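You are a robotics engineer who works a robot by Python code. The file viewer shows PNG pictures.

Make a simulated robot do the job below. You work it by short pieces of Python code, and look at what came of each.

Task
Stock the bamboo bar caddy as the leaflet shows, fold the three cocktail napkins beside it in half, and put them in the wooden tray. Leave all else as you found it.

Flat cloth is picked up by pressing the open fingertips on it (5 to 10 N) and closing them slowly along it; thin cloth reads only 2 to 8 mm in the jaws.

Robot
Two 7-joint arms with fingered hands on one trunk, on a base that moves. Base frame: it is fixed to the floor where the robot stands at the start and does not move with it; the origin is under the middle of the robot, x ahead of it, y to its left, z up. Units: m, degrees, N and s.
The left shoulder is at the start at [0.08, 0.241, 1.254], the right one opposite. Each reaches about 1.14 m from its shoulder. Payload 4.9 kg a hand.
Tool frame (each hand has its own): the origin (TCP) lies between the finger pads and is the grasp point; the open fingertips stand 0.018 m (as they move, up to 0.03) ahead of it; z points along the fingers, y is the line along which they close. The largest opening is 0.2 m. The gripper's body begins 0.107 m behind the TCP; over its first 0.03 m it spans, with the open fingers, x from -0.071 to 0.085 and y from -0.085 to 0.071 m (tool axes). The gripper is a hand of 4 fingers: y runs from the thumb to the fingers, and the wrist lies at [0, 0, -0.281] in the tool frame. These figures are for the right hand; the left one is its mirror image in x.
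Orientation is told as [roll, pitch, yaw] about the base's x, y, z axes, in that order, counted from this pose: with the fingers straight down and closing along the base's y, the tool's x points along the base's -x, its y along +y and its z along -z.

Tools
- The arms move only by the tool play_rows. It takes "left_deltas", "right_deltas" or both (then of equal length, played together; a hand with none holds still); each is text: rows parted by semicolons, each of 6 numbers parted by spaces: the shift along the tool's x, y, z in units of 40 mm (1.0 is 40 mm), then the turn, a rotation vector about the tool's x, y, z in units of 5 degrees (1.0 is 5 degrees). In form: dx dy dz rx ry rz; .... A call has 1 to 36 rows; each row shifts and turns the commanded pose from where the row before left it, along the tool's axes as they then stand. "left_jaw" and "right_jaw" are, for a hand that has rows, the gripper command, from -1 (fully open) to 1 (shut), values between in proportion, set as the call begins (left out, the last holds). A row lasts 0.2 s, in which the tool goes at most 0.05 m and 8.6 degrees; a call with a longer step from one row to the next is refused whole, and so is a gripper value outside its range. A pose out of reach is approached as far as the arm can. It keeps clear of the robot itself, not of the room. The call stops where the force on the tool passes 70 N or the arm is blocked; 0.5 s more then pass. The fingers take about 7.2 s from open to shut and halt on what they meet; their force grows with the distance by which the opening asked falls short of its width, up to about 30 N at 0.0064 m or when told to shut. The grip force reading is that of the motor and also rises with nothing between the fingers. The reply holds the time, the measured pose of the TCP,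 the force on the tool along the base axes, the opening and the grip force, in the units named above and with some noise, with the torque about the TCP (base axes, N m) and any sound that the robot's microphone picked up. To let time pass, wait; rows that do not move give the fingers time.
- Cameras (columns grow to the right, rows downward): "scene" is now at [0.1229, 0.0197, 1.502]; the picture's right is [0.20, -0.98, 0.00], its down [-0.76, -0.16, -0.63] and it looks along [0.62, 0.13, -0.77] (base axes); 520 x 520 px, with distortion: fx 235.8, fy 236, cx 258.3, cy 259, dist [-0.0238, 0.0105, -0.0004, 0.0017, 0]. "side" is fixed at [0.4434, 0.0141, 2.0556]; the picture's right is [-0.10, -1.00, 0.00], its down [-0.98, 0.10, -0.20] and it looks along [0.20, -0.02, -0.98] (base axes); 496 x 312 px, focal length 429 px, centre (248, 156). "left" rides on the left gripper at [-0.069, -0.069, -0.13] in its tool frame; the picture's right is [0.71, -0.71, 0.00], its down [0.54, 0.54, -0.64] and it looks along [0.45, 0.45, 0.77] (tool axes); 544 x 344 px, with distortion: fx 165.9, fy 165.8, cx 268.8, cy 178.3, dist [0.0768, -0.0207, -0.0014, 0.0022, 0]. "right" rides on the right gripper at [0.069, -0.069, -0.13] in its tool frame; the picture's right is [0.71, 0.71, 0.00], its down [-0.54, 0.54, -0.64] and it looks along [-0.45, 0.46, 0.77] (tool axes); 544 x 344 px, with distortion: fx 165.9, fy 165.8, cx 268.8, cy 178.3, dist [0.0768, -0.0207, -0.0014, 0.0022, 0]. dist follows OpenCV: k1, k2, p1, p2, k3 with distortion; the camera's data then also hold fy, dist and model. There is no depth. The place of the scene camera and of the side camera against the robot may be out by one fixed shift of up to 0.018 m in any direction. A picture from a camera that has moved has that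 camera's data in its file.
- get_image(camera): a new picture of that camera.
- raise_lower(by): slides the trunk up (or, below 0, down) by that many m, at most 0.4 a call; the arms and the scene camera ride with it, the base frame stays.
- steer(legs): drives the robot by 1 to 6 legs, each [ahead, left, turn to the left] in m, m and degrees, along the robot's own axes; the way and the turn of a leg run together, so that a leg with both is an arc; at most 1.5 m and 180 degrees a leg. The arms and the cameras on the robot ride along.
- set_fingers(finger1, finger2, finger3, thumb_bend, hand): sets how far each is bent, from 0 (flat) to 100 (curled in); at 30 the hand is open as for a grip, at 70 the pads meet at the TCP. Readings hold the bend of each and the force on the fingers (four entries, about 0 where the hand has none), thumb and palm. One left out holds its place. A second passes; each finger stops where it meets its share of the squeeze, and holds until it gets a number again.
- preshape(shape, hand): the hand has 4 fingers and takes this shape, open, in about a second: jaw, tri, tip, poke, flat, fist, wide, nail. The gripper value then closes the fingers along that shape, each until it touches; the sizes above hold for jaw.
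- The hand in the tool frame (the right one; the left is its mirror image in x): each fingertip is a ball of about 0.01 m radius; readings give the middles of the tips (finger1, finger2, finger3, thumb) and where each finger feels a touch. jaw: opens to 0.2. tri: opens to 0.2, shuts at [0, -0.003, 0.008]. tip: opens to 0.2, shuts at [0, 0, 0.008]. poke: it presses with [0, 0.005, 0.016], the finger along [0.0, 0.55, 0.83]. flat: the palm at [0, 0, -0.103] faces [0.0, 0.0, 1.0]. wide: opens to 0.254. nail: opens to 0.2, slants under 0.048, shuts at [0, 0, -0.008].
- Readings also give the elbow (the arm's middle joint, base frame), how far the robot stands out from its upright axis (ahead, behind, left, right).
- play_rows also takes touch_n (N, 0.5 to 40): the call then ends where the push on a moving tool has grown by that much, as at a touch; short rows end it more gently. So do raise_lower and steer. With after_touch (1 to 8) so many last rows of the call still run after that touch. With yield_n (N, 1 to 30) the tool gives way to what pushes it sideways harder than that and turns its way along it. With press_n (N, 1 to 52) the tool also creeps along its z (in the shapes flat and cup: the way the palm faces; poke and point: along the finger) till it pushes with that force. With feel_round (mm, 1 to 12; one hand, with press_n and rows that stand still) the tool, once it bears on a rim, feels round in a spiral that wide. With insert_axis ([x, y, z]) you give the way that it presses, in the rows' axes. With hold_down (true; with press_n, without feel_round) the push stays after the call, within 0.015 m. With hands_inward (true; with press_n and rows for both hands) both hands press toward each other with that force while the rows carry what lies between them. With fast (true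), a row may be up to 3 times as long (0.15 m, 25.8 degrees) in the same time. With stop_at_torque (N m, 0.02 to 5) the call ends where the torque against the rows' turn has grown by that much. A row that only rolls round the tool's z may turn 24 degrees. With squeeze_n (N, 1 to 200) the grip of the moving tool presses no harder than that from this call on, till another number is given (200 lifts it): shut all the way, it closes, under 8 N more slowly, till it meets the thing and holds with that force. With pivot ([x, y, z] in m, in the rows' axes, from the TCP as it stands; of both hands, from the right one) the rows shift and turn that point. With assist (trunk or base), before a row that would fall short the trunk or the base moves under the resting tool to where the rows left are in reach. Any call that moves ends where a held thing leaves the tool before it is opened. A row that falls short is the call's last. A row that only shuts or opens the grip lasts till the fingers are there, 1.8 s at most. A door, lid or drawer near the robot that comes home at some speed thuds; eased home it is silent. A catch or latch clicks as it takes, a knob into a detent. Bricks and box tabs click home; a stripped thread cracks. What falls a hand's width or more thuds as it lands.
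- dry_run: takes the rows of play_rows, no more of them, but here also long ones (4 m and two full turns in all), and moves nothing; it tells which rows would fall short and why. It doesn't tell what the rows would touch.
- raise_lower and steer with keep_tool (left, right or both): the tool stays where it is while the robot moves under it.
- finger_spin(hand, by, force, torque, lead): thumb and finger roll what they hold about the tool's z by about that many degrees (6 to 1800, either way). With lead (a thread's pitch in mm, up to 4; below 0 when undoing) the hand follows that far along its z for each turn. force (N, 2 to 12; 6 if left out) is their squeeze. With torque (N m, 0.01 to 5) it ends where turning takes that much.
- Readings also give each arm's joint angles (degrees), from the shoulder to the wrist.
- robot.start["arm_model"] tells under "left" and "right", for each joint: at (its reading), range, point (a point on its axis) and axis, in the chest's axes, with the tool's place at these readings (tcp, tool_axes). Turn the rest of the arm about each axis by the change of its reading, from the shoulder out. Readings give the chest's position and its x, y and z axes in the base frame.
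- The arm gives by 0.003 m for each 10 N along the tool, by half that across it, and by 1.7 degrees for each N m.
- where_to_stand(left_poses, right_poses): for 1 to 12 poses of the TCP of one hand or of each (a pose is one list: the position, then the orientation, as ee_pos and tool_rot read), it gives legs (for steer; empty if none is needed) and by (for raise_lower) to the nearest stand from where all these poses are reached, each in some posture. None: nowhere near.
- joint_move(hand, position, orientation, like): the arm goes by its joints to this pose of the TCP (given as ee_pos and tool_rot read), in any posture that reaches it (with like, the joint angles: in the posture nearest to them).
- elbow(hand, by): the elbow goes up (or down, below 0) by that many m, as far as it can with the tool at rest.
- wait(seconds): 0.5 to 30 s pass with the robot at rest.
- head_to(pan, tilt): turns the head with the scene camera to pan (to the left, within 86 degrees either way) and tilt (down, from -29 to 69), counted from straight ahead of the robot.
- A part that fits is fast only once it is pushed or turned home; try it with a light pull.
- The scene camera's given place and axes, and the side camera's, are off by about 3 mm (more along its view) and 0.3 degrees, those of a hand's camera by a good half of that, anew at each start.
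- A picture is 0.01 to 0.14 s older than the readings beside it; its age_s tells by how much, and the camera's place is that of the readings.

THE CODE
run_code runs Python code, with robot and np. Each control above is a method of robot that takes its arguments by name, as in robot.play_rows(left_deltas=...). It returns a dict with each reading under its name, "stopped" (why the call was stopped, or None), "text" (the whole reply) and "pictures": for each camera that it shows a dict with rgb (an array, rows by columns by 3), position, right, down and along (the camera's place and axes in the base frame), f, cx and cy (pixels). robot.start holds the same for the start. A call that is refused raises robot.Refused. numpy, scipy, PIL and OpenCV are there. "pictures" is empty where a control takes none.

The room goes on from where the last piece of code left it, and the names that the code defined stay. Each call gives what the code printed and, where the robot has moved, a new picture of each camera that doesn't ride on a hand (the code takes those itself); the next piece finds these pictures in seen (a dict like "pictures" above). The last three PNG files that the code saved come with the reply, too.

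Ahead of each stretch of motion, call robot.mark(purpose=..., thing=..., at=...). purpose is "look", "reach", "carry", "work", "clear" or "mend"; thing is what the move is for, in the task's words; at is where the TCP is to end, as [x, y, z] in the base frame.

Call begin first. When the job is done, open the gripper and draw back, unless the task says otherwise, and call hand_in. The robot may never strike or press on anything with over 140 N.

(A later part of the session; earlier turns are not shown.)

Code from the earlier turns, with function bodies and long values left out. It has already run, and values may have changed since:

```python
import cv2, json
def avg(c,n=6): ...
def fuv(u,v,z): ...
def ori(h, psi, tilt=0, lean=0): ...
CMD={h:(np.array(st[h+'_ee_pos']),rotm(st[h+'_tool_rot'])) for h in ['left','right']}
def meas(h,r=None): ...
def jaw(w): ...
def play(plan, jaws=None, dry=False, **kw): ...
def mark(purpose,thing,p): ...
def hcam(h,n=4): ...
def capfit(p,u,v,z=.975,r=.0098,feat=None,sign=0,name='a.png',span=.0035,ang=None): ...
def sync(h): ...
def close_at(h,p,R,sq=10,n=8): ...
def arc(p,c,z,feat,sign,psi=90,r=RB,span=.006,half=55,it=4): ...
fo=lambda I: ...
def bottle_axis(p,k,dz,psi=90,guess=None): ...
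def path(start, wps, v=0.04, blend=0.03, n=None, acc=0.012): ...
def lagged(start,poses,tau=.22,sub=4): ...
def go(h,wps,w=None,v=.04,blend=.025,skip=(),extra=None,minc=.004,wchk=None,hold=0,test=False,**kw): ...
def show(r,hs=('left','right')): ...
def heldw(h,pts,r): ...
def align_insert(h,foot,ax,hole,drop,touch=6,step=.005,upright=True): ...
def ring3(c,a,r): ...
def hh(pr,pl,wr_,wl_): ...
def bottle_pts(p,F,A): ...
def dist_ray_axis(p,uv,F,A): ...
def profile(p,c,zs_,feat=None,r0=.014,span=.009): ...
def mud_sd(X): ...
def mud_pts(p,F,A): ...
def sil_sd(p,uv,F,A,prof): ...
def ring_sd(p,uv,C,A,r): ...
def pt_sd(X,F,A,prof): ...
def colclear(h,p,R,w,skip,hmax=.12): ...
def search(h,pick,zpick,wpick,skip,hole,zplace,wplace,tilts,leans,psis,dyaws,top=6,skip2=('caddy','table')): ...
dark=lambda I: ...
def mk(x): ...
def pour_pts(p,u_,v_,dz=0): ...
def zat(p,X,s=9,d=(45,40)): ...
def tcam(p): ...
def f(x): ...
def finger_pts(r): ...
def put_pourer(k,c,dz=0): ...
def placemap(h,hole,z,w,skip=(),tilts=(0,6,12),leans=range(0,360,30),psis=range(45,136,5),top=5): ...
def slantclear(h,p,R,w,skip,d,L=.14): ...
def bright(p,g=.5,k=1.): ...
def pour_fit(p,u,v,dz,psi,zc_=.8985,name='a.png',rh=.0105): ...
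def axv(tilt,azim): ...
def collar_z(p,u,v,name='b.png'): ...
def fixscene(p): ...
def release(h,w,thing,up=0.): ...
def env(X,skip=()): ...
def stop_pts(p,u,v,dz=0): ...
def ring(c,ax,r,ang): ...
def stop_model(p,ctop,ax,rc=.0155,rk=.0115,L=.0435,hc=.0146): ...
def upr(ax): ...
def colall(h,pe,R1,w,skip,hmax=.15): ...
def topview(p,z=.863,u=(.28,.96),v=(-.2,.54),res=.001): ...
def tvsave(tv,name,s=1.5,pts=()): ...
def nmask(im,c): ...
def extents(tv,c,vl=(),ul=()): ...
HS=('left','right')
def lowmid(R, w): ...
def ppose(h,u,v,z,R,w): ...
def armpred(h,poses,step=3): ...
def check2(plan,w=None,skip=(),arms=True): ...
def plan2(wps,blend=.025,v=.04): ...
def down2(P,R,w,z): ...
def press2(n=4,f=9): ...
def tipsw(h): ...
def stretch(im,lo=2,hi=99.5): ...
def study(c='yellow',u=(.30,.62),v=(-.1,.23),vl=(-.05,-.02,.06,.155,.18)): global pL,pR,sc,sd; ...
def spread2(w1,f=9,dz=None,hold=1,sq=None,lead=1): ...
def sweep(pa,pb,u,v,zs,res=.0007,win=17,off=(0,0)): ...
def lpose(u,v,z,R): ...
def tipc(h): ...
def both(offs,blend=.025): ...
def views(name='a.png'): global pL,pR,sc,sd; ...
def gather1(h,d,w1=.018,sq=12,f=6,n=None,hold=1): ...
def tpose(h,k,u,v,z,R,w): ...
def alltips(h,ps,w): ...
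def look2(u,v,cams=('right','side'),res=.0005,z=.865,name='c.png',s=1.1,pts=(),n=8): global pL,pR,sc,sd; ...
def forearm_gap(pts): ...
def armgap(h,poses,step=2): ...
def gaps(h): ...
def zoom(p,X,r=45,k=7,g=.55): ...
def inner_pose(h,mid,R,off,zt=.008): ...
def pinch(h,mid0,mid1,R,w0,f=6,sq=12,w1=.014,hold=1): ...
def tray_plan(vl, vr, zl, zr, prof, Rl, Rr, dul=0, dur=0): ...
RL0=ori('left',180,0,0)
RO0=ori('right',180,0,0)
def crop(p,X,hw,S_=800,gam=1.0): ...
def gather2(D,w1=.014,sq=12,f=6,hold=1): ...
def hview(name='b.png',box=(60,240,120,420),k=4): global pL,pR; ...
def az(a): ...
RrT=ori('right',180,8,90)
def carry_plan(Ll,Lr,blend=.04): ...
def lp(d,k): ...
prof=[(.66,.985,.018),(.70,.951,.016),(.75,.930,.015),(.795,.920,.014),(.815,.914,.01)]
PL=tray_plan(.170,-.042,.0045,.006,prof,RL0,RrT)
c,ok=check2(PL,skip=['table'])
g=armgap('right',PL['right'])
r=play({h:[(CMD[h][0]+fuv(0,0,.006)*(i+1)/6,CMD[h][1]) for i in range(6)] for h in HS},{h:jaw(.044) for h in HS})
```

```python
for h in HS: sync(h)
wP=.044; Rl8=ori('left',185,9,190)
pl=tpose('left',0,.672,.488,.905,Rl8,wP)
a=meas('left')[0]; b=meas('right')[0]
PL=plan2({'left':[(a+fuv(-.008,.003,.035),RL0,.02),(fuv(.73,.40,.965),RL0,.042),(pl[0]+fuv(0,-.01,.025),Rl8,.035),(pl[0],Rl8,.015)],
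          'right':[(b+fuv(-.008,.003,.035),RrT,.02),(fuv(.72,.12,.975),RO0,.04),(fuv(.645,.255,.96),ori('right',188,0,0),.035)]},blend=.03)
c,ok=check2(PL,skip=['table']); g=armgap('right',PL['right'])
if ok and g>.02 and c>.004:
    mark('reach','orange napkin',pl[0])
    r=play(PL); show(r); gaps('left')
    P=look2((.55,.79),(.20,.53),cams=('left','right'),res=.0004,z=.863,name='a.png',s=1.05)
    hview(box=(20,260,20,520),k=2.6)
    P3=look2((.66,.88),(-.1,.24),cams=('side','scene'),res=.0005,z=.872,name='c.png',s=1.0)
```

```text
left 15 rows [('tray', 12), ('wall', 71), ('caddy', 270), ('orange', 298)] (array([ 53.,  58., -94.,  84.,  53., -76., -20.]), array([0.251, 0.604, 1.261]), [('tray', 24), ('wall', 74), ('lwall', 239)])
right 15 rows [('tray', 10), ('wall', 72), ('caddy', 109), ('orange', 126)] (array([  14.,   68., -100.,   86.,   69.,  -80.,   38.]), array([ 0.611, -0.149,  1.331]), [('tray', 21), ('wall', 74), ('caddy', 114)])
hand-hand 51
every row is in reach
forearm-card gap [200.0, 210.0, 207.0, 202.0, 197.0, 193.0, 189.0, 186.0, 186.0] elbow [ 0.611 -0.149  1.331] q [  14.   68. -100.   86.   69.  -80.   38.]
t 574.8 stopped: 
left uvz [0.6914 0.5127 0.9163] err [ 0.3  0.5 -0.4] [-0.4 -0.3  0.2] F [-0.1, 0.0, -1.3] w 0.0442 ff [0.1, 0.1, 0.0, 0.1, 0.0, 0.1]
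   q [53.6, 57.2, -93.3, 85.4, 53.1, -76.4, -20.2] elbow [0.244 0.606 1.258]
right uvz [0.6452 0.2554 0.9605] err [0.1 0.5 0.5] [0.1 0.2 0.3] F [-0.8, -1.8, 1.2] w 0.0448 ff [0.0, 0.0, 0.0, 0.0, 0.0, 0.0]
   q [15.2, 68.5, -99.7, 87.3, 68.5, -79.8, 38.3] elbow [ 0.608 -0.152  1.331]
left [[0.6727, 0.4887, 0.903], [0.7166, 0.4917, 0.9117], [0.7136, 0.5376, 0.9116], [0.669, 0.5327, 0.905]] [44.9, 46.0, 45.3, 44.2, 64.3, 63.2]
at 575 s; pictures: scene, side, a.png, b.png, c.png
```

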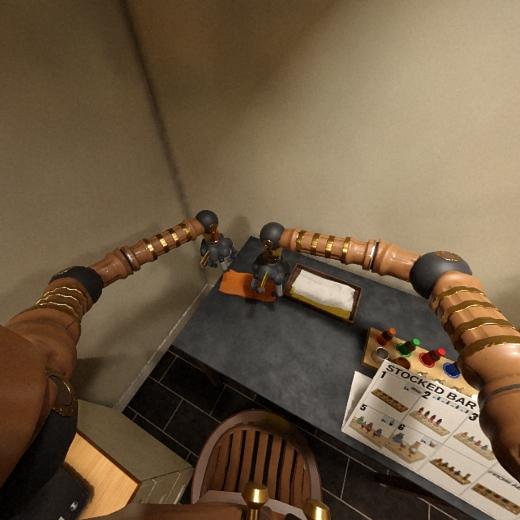

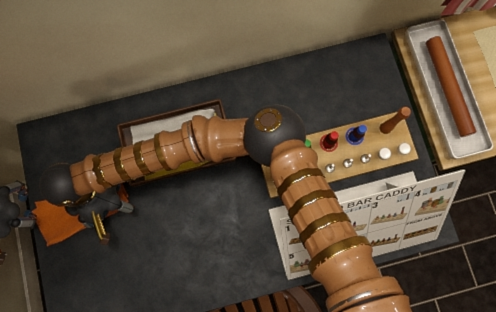

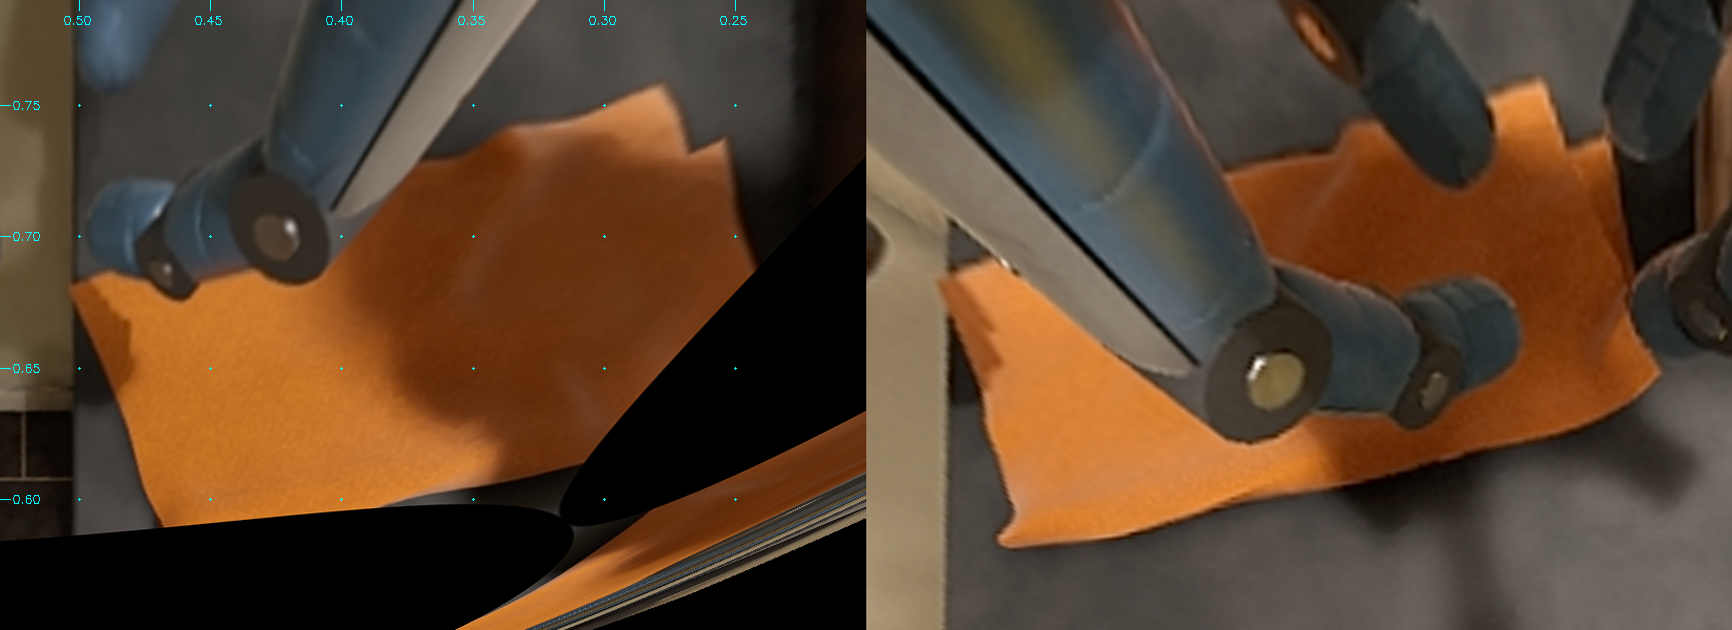

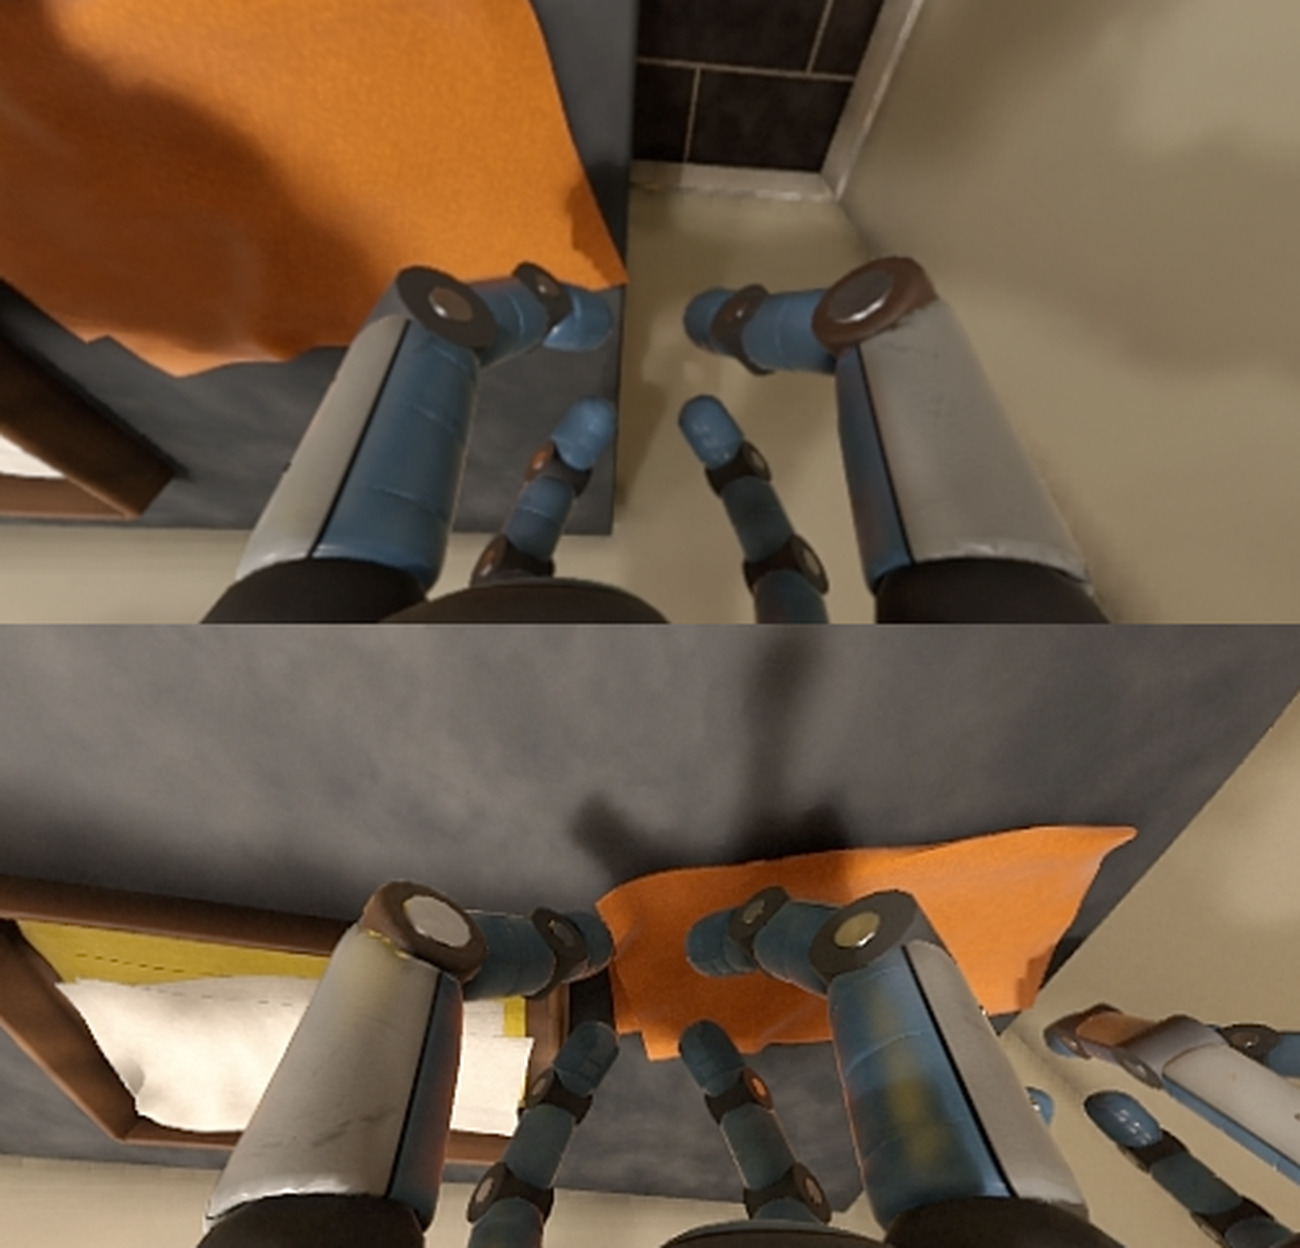

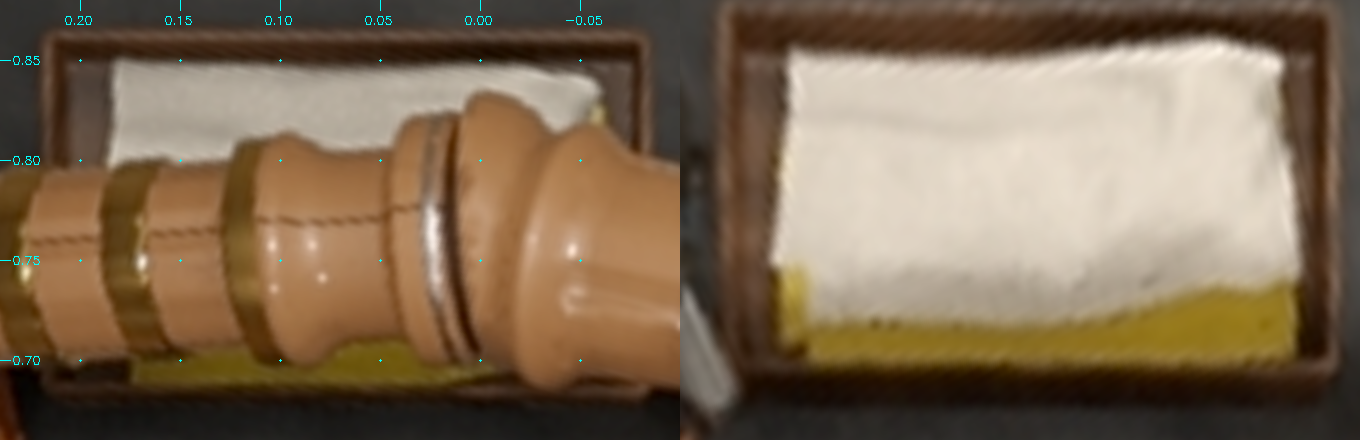

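```python
pL=hcam('left',24); pR=hcam('right',24); sc=avg('scene',24)
def enh(p,u,v,res=.0002,z=.863,sig=25,k=6):
    a=topview(p,z=z,u=u,v=v,res=res); im=a[0].astype(float); g=im[...,0]+im[...,1]*.5
    g=cv2.GaussianBlur(g,(0,0),2.0); m=cv2.medianBlur(np.clip(g/1.5,0,255).astype(np.uint8),61).astype(float)*1.5
    e=np.clip(128+(g-m)/(m+10)*128*k,0,255).astype(np.uint8); return np.dstack([e]*3),a[1],a[2]
A=enh(pL,(.60,.74),(.38,.52)); B=enh(pR,(.60,.74),(.38,.52))
tvsave((np.hstack([A[0],B[0]]),A[1],A[2]),'a.png',1.1)
C,_=crop(sc,fuv(.68,.46,.863),16,800); C.save('b.png')
```

```text
at 575 s; pictures: a.png, b.png
```

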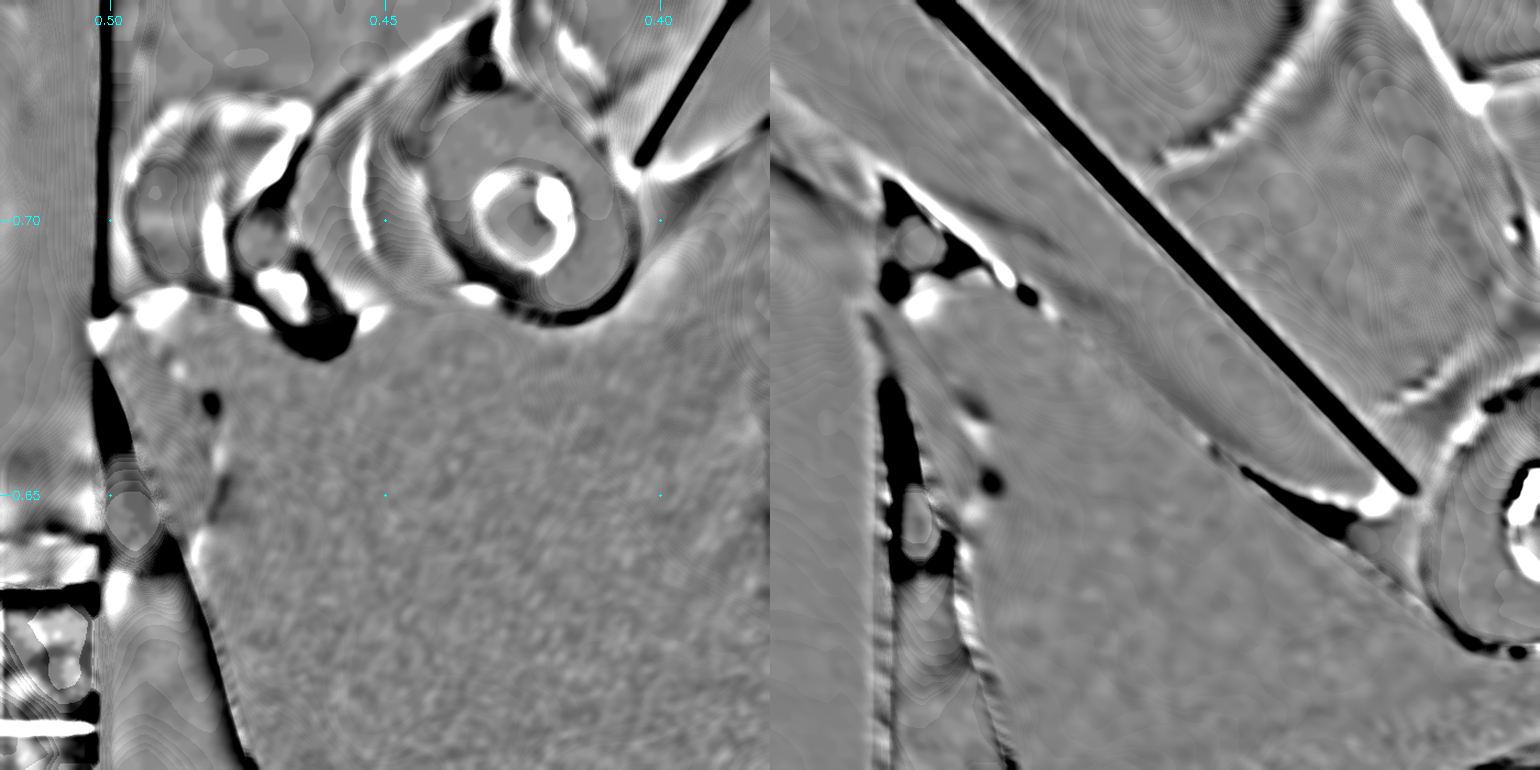

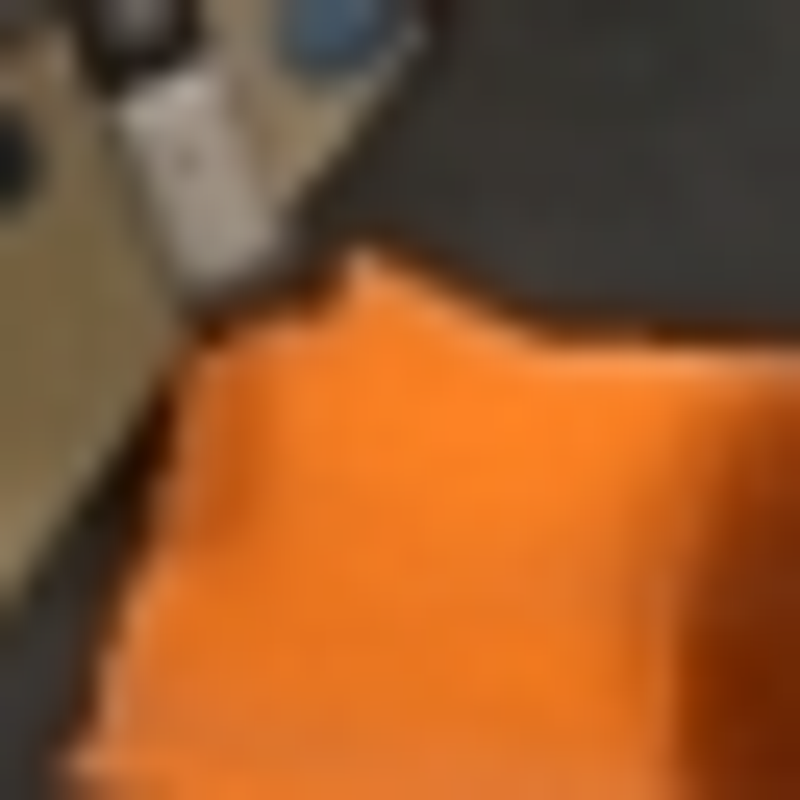

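```python
sync('left')
pl=tpose('left',0,.6735,.489,.8745,Rl8,wP)
mark('work','orange napkin',pl[0]+fuv(.032,-.002,-.003))
r=play({'left':path(CMD['left'],[(pl[0],Rl8,.01)])}); sync('left'); p,R=CMD['left']
r=play({'left':[(p+[0,0,-.002],R),(p+[0,0,-.0035],R),(p+[0,0,-.0035],R)]},press_n=6); show(r,('left',)); gaps('left')
if r['left_wrist_force'][2]>3:
    p,R=CMD['left']
    r=play({'left':[(p+fuv(.033,-.002,0)*s+[0,0,-.001],R) for s in (.07,.23,.42,.61,.8,.94,1)]},press_n=6); show(r,('left',)); gaps('left')
P=look2((.55,.79),(.20,.53),cams=('left','right','scene','side'),res=.0005,z=.863,name='a.png',s=1.25)
```

```text
t 577.3 stopped: 
left uvz [0.6925 0.5128 0.8819] err [0. 0. 0.] [0. 0. 0.] F [-3.8, -0.8, 6.7] w 0.0448 ff [3.6, 0.0, 0.0, 0.1, 0.0, 0.0]
   q [51.9, 55.2, -93.8, 81.0, 51.4, -74.1, -21.2] elbow [0.25  0.593 1.245]
left [[0.6745, 0.4896, 0.8707], [0.7179, 0.4921, 0.8768], [0.7145, 0.5379, 0.8772], [0.6698, 0.5327, 0.871]] [43.9, 46.0, 45.3, 43.4, 63.0, 63.2]
t 579.1 stopped: 
left uvz [0.7245 0.512  0.8833] err [0. 0. 0.] [0. 0. 0.] F [-3.7, 0.3, 7.3] w 0.0442 ff [5.2, 0.0, 0.0, 0.1, 0.0, 0.1]
   q [46.9, 56.0, -91.0, 75.1, 52.8, -73.0, -22.9] elbow [0.281 0.58  1.252]
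left [[0.7062, 0.4871, 0.872], [0.7499, 0.4913, 0.8783], [0.7465, 0.5371, 0.8787], [0.7019, 0.532, 0.8724]] [44.3, 46.0, 45.3, 45.1, 64.6, 63.2]
at 579 s; pictures: scene, side, a.png
```

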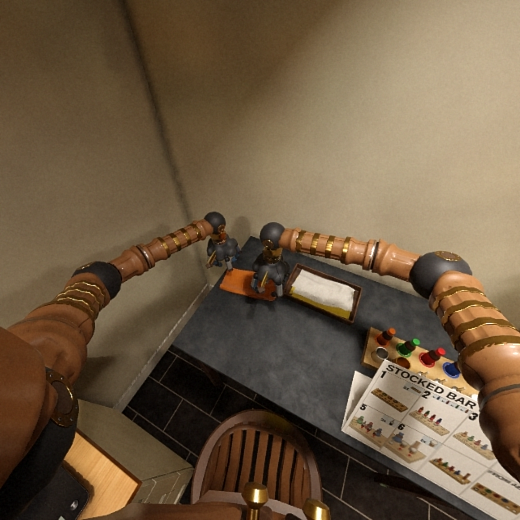

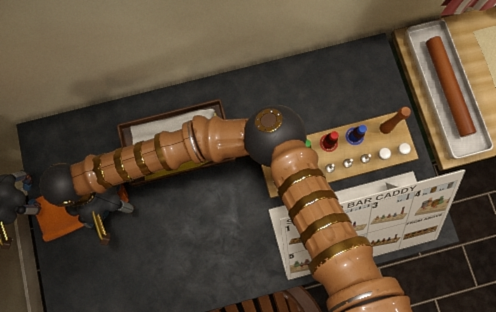

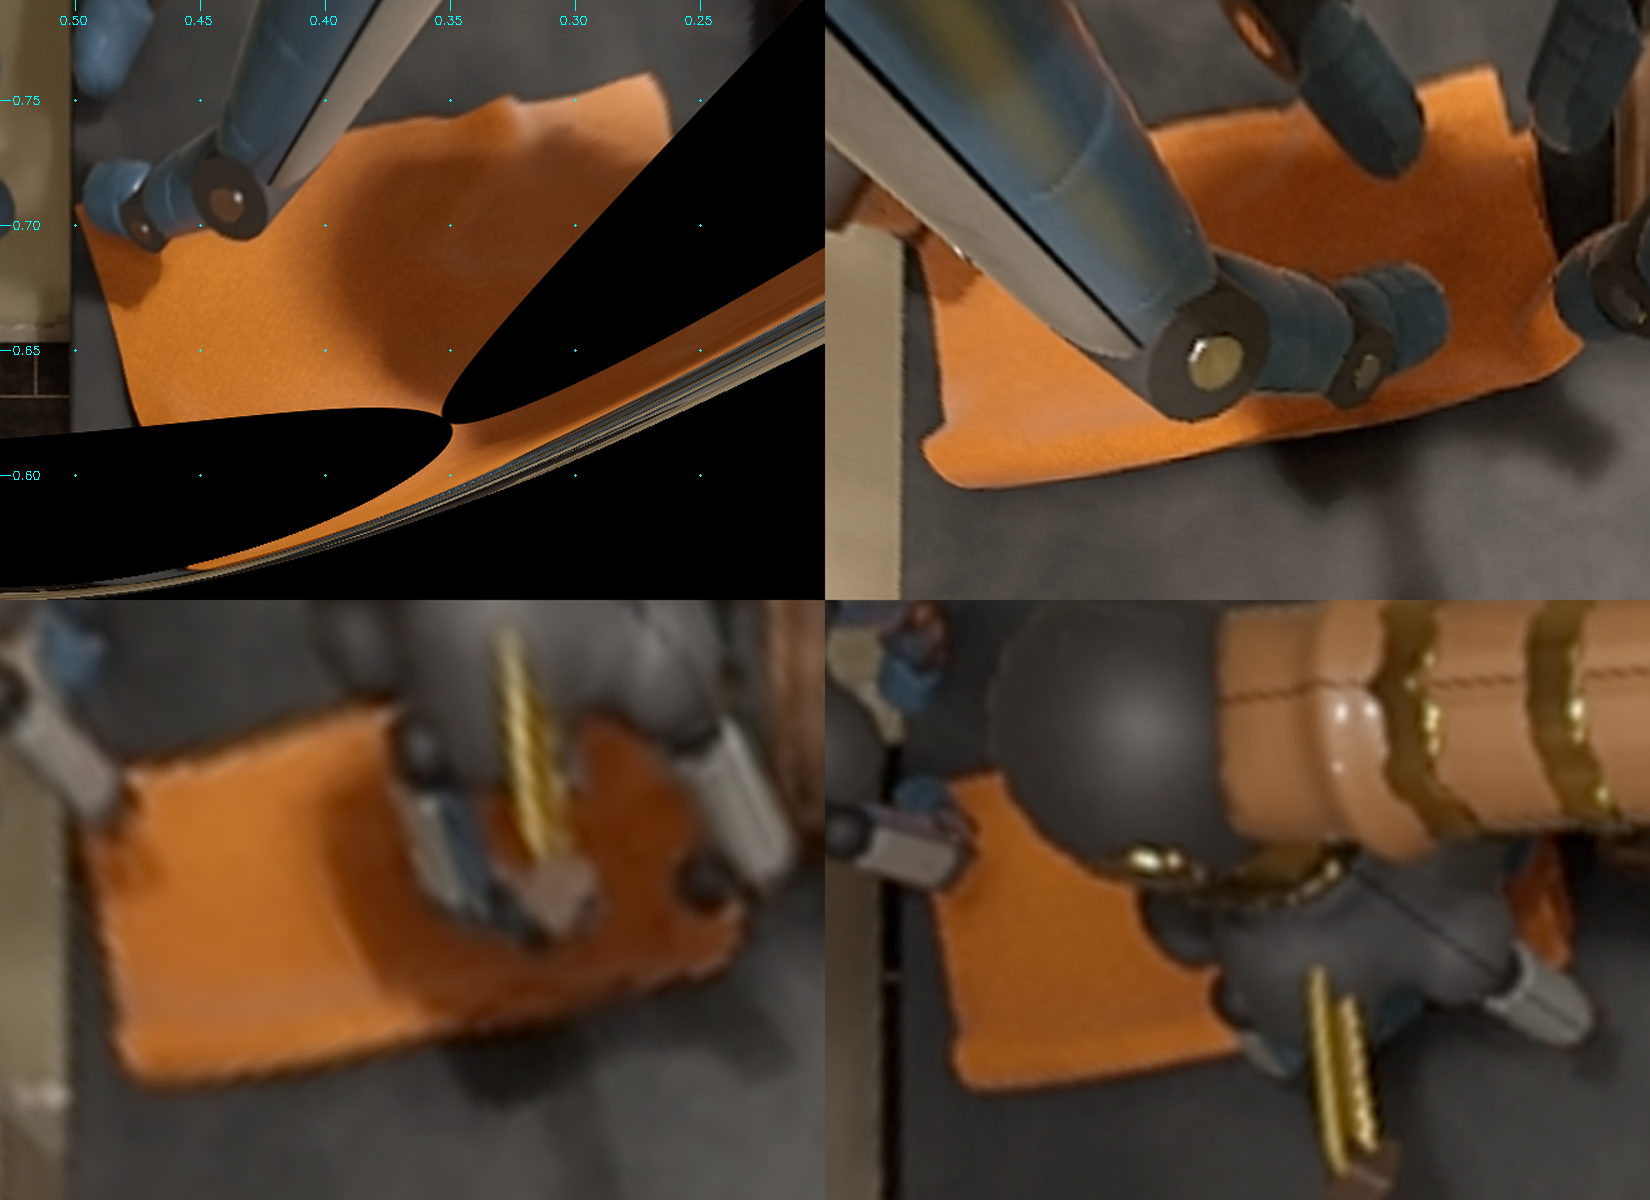

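```python
sync('left'); a=meas('left')[0]
Rl9=ori('left',187,0,0)
pl=tpose('left',0,.589,.450,.886,Rl9,wP); print(alltips('left',pl,wP))
ps=path(CMD['left'],[(a+fuv(-.004,0,.028),Rl8,.02),(pl[0]+fuv(0,0,.026),Rl9,.035),(pl[0],Rl9,.012)],blend=.02)
c,ok=check2({'left':ps},skip=['table']); print(min(hh(meas('right'),q,.045,wP) for q in ps))
if ok and c>.004:
    mark('reach','orange napkin',pl[0]+fuv(0,0,-.014))
    r=play({'left':ps}); show(r,('left',)); gaps('left')
    P=look2((.55,.75),(.34,.54),cams=('left','right'),res=.0003,z=.866,name='a.png',s=1.1)
```

```text
[[0.589  0.45   0.886 ]
 [0.6339 0.4555 0.886 ]
 [0.6284 0.5004 0.886 ]
 [0.5835 0.4949 0.886 ]]
left 9 rows [('wall', 172), ('tray', 211), ('lwall', 351), ('easel', 547)] (array([ 57.,  54., -97.,  91.,  54., -85., -15.]), array([0.219, 0.604, 1.238]), [('wall', 175), ('tray', 213), ('lwall', 236)])
every row is in reach
0.09030214409138168
t 581.4 stopped: 
left uvz [0.61  0.475 0.892] err [ 1.3  0.  -2. ] [-0.1 -0.1 -0.1] F [-0.4, 1.5, -0.3] w 0.0442 ff [0.0, 0.0, 0.0, 0.0, 0.0, 0.1]
   q [57.7, 53.9, -97.2, 92.0, 53.3, -85.2, -14.8] elbow [0.215 0.602 1.234]
left [[0.5903, 0.4498, 0.8838], [0.6351, 0.455, 0.884], [0.6301, 0.5007, 0.8833], [0.5853, 0.4939, 0.8839]] [45.1, 46.0, 45.3, 44.3, 64.6, 63.2]
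at 581 s; pictures: scene, side, a.png
```

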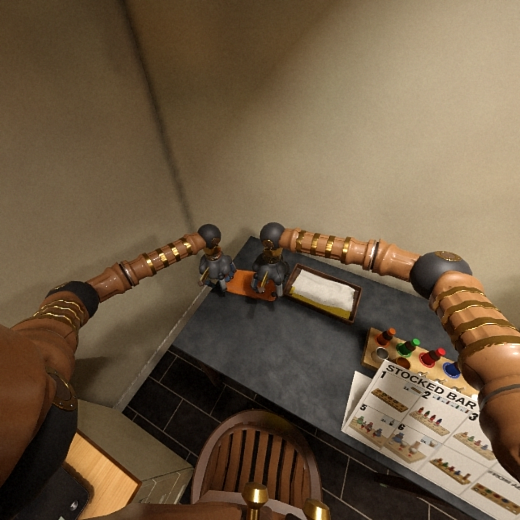

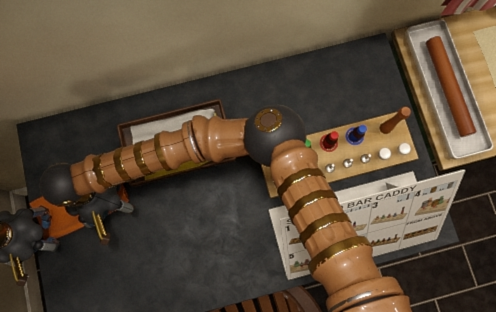

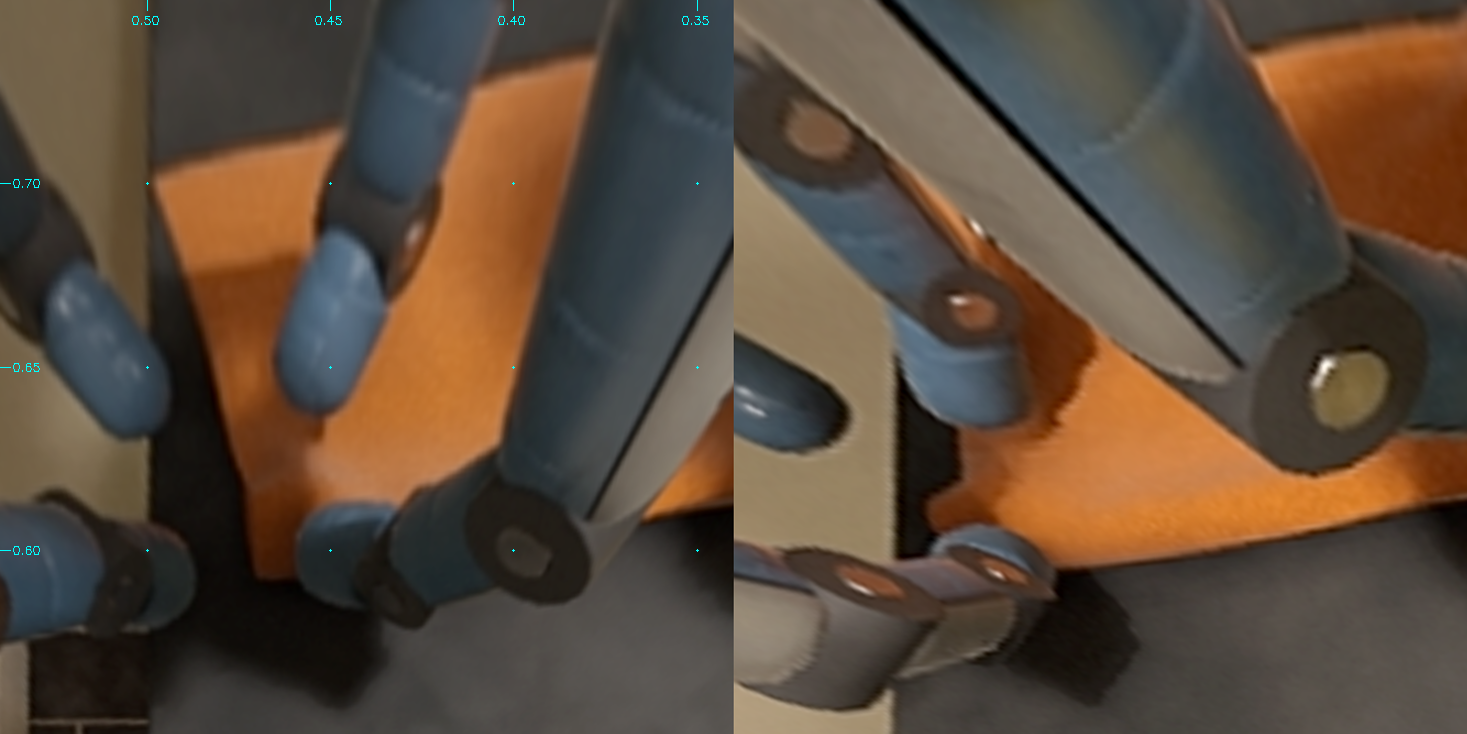

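```python
sync('left')
pl=tpose('left',0,.5855,.4485,.8745,Rl9,wP)
r=play({'left':path(CMD['left'],[(pl[0],Rl9,.006)])}); sync('left'); p,R=CMD['left']
r=play({'left':[(p+[0,0,-.002],R),(p+[0,0,-.003],R),(p+[0,0,-.003],R)]},press_n=7); show(r,('left',)); gaps('left')
P=look2((.55,.71),(.36,.52),cams=('left','right'),res=.00025,z=.866,name='b.png',s=1.1)
if r['left_wrist_force'][2]>3.5:
    r=gather2({'left':az(7)*.010+az(-83)*.011+[0,0,-.003]}); show(r,('left',)); gaps('left')
    sync('left')
    r=play({'left':[CMD['left']]*3},{'left':1},press_n=3,squeeze_n=12); show(r,('left',)); g=gaps('left')
    P=look2((.55,.71),(.36,.52),cams=('left','right'),res=.00025,z=.866,name='a.png',s=1.1)
```

```text
t 583.0 stopped: 
left uvz [0.6059 0.4725 0.8792] err [0. 0. 0.] [0. 0. 0.] F [-1.7, -2.9, 9.5] w 0.0448 ff [3.6, 0.0, 0.4, 0.0, 0.0, 0.0]
   q [58.1, 52.9, -98.0, 91.4, 52.3, -84.1, -15.1] elbow [0.211 0.599 1.228]
left [[0.5861, 0.4473, 0.8708], [0.6296, 0.4531, 0.8724], [0.6261, 0.4981, 0.8707], [0.5812, 0.4914, 0.871]] [43.9, 45.1, 45.3, 44.3, 64.6, 61.7]
t 584.9 stopped: 
left uvz [0.6161 0.4644 0.8768] err [0. 0. 0.] [0. 0. 0.] F [-3.6, 0.5, 5.7] w 0.0174 ff [0.0, 0.1, 0.0, 0.1, 3.9, 0.0]
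   q [55.8, 52.7, -97.1, 89.8, 52.1, -84.2, -14.5] elbow [0.224 0.593 1.227]
left [[0.6073, 0.4551, 0.8718], [0.6276, 0.4582, 0.8712], [0.6225, 0.4744, 0.8723], [0.6052, 0.4734, 0.8709]] [20.5, 17.0, 17.4, 18.4, 24.5, 27.1]
t 585.6 stopped: 
left uvz [0.6166 0.4641 0.8771] err [0. 0. 0.] [0. 0. 0.] F [-3.3, 0.0, 2.9] w 0.0166 ff [0.0, 0.0, 0.0, 0.0, 1.2, 0.0]
   q [55.7, 52.7, -97.1, 89.9, 52.1, -84.3, -14.5] elbow [0.225 0.592 1.227]
left [[0.6079, 0.456, 0.8728], [0.6268, 0.4583, 0.8725], [0.623, 0.4747, 0.8723], [0.6057, 0.4731, 0.8711]] [19.0, 16.9, 17.4, 17.3, 24.0, 25.9]
at 586 s; pictures: scene, side, b.png, a.png
```

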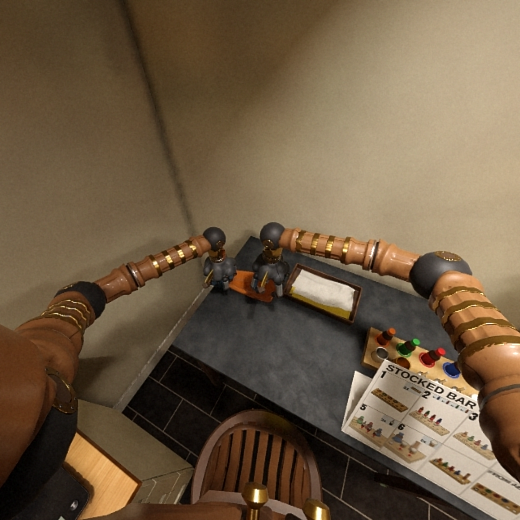

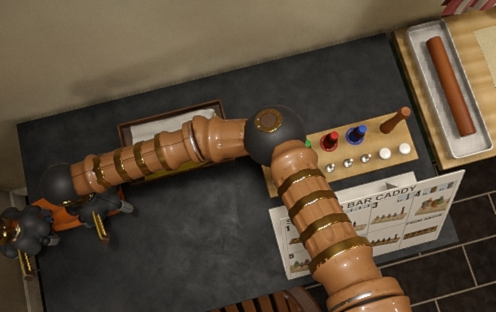

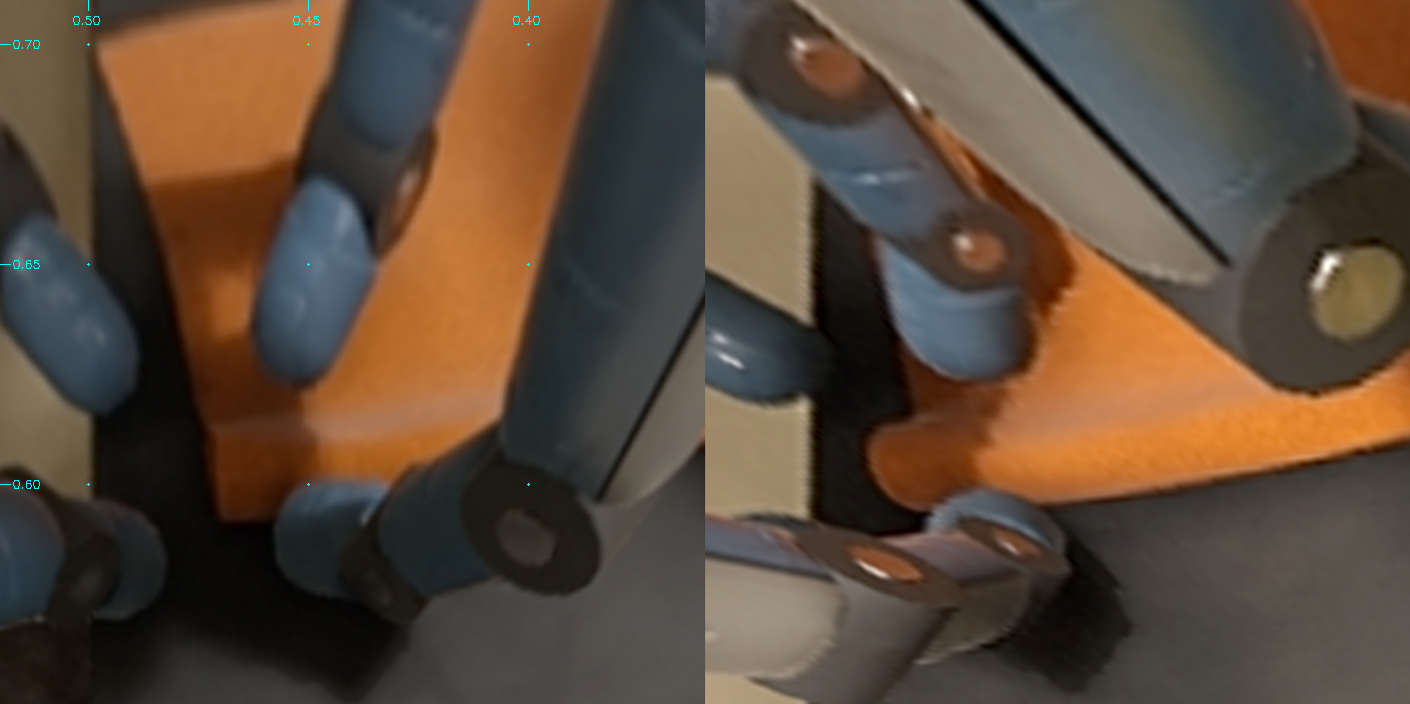

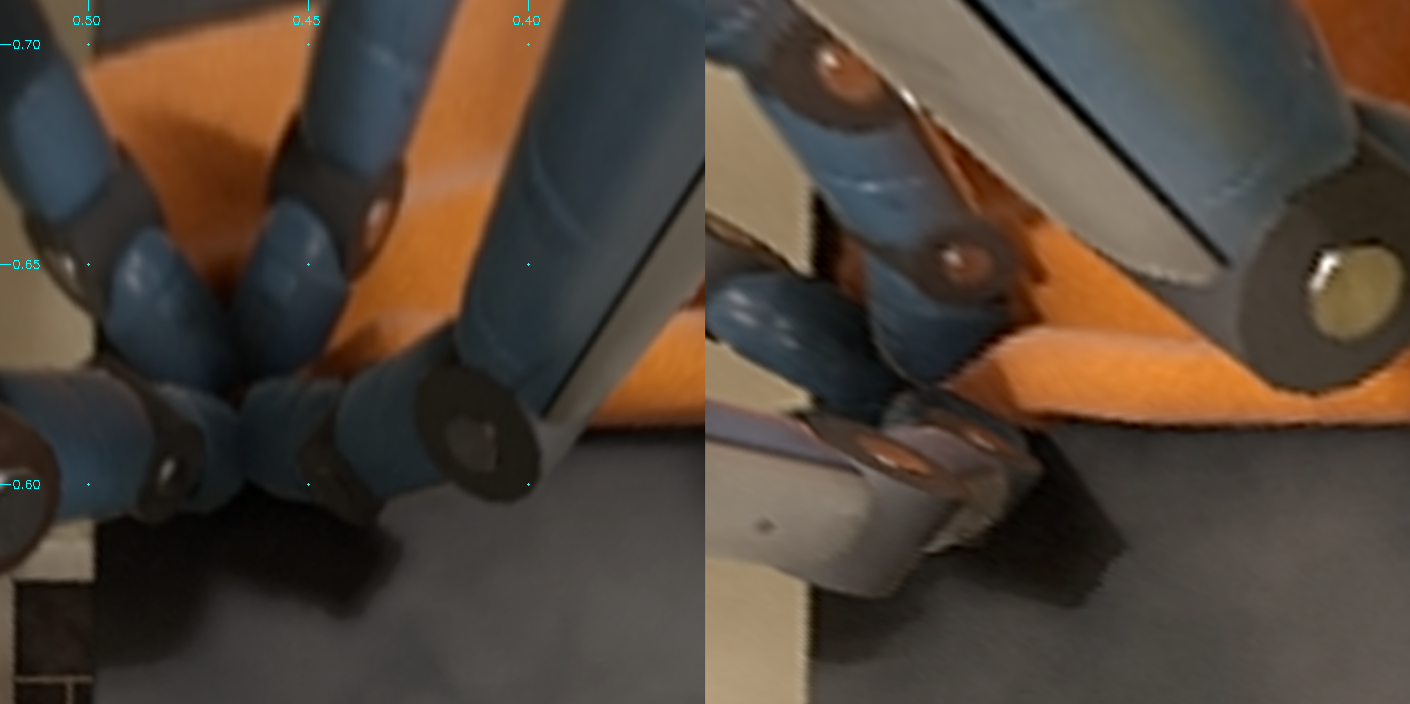

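```python
for h in HS: sync(h)
a=meas('left')[0]
PL={'left':path(CMD['left'],[(a+fuv(-.008,.006,.025),Rl9,.01),(a+fuv(-.022,.032,.048),Rl9,.012)],blend=.015)}
c,ok=check2(PL,skip=['table'])
if ok and c>.004:
    mark('carry','orange napkin',PL['left'][-1][0])
    r=play(PL); show(r); gaps('left')
    P=look2((.55,.79),(.20,.55),cams=('left','right','scene','side'),res=.0005,z=.864,name='a.png',s=1.2)
    hview(box=(20,260,20,520),k=2.6)
```

```text
left 6 rows [('tray', 205), ('wall', 270), ('lwall', 363), ('easel', 544)] (array([ 61.,  56., -96.,  95.,  55., -88., -16.]), array([0.2  , 0.618, 1.245]), [('tray', 202), ('lwall', 227), ('wall', 273)])
every row is in reach
t 587.3 stopped: 
left uvz [0.5939 0.4962 0.9235] err [-0.6 -0.  -1.6] [ 0.   0.1 -0.1] F [-0.4, -2.3, 1.3] w 0.0156 ff [0.0, 0.0, 0.0, 0.0, 0.0, 0.1]
   q [61.5, 55.1, -96.2, 96.4, 54.2, -88.4, -15.6] elbow [0.194 0.617 1.242]
right uvz [0.6452 0.2551 0.9605] err [0.1 0.  0. ] [-0.   0.1 -0. ] F [-1.2, -1.6, 1.5] w 0.0448 ff [0.1, 0.0, 0.1, 0.1, 0.1, 0.0]
   q [15.2, 68.5, -99.7, 87.2, 68.5, -79.8, 38.2] elbow [ 0.608 -0.152  1.331]
left [[0.5853, 0.4881, 0.9192], [0.6052, 0.4898, 0.9183], [0.601, 0.5046, 0.9184], [0.584, 0.5047, 0.9178]] [20.0, 15.3, 17.0, 16.8, 22.7, 25.9]
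at 587 s; pictures: scene, side, a.png, b.png
```

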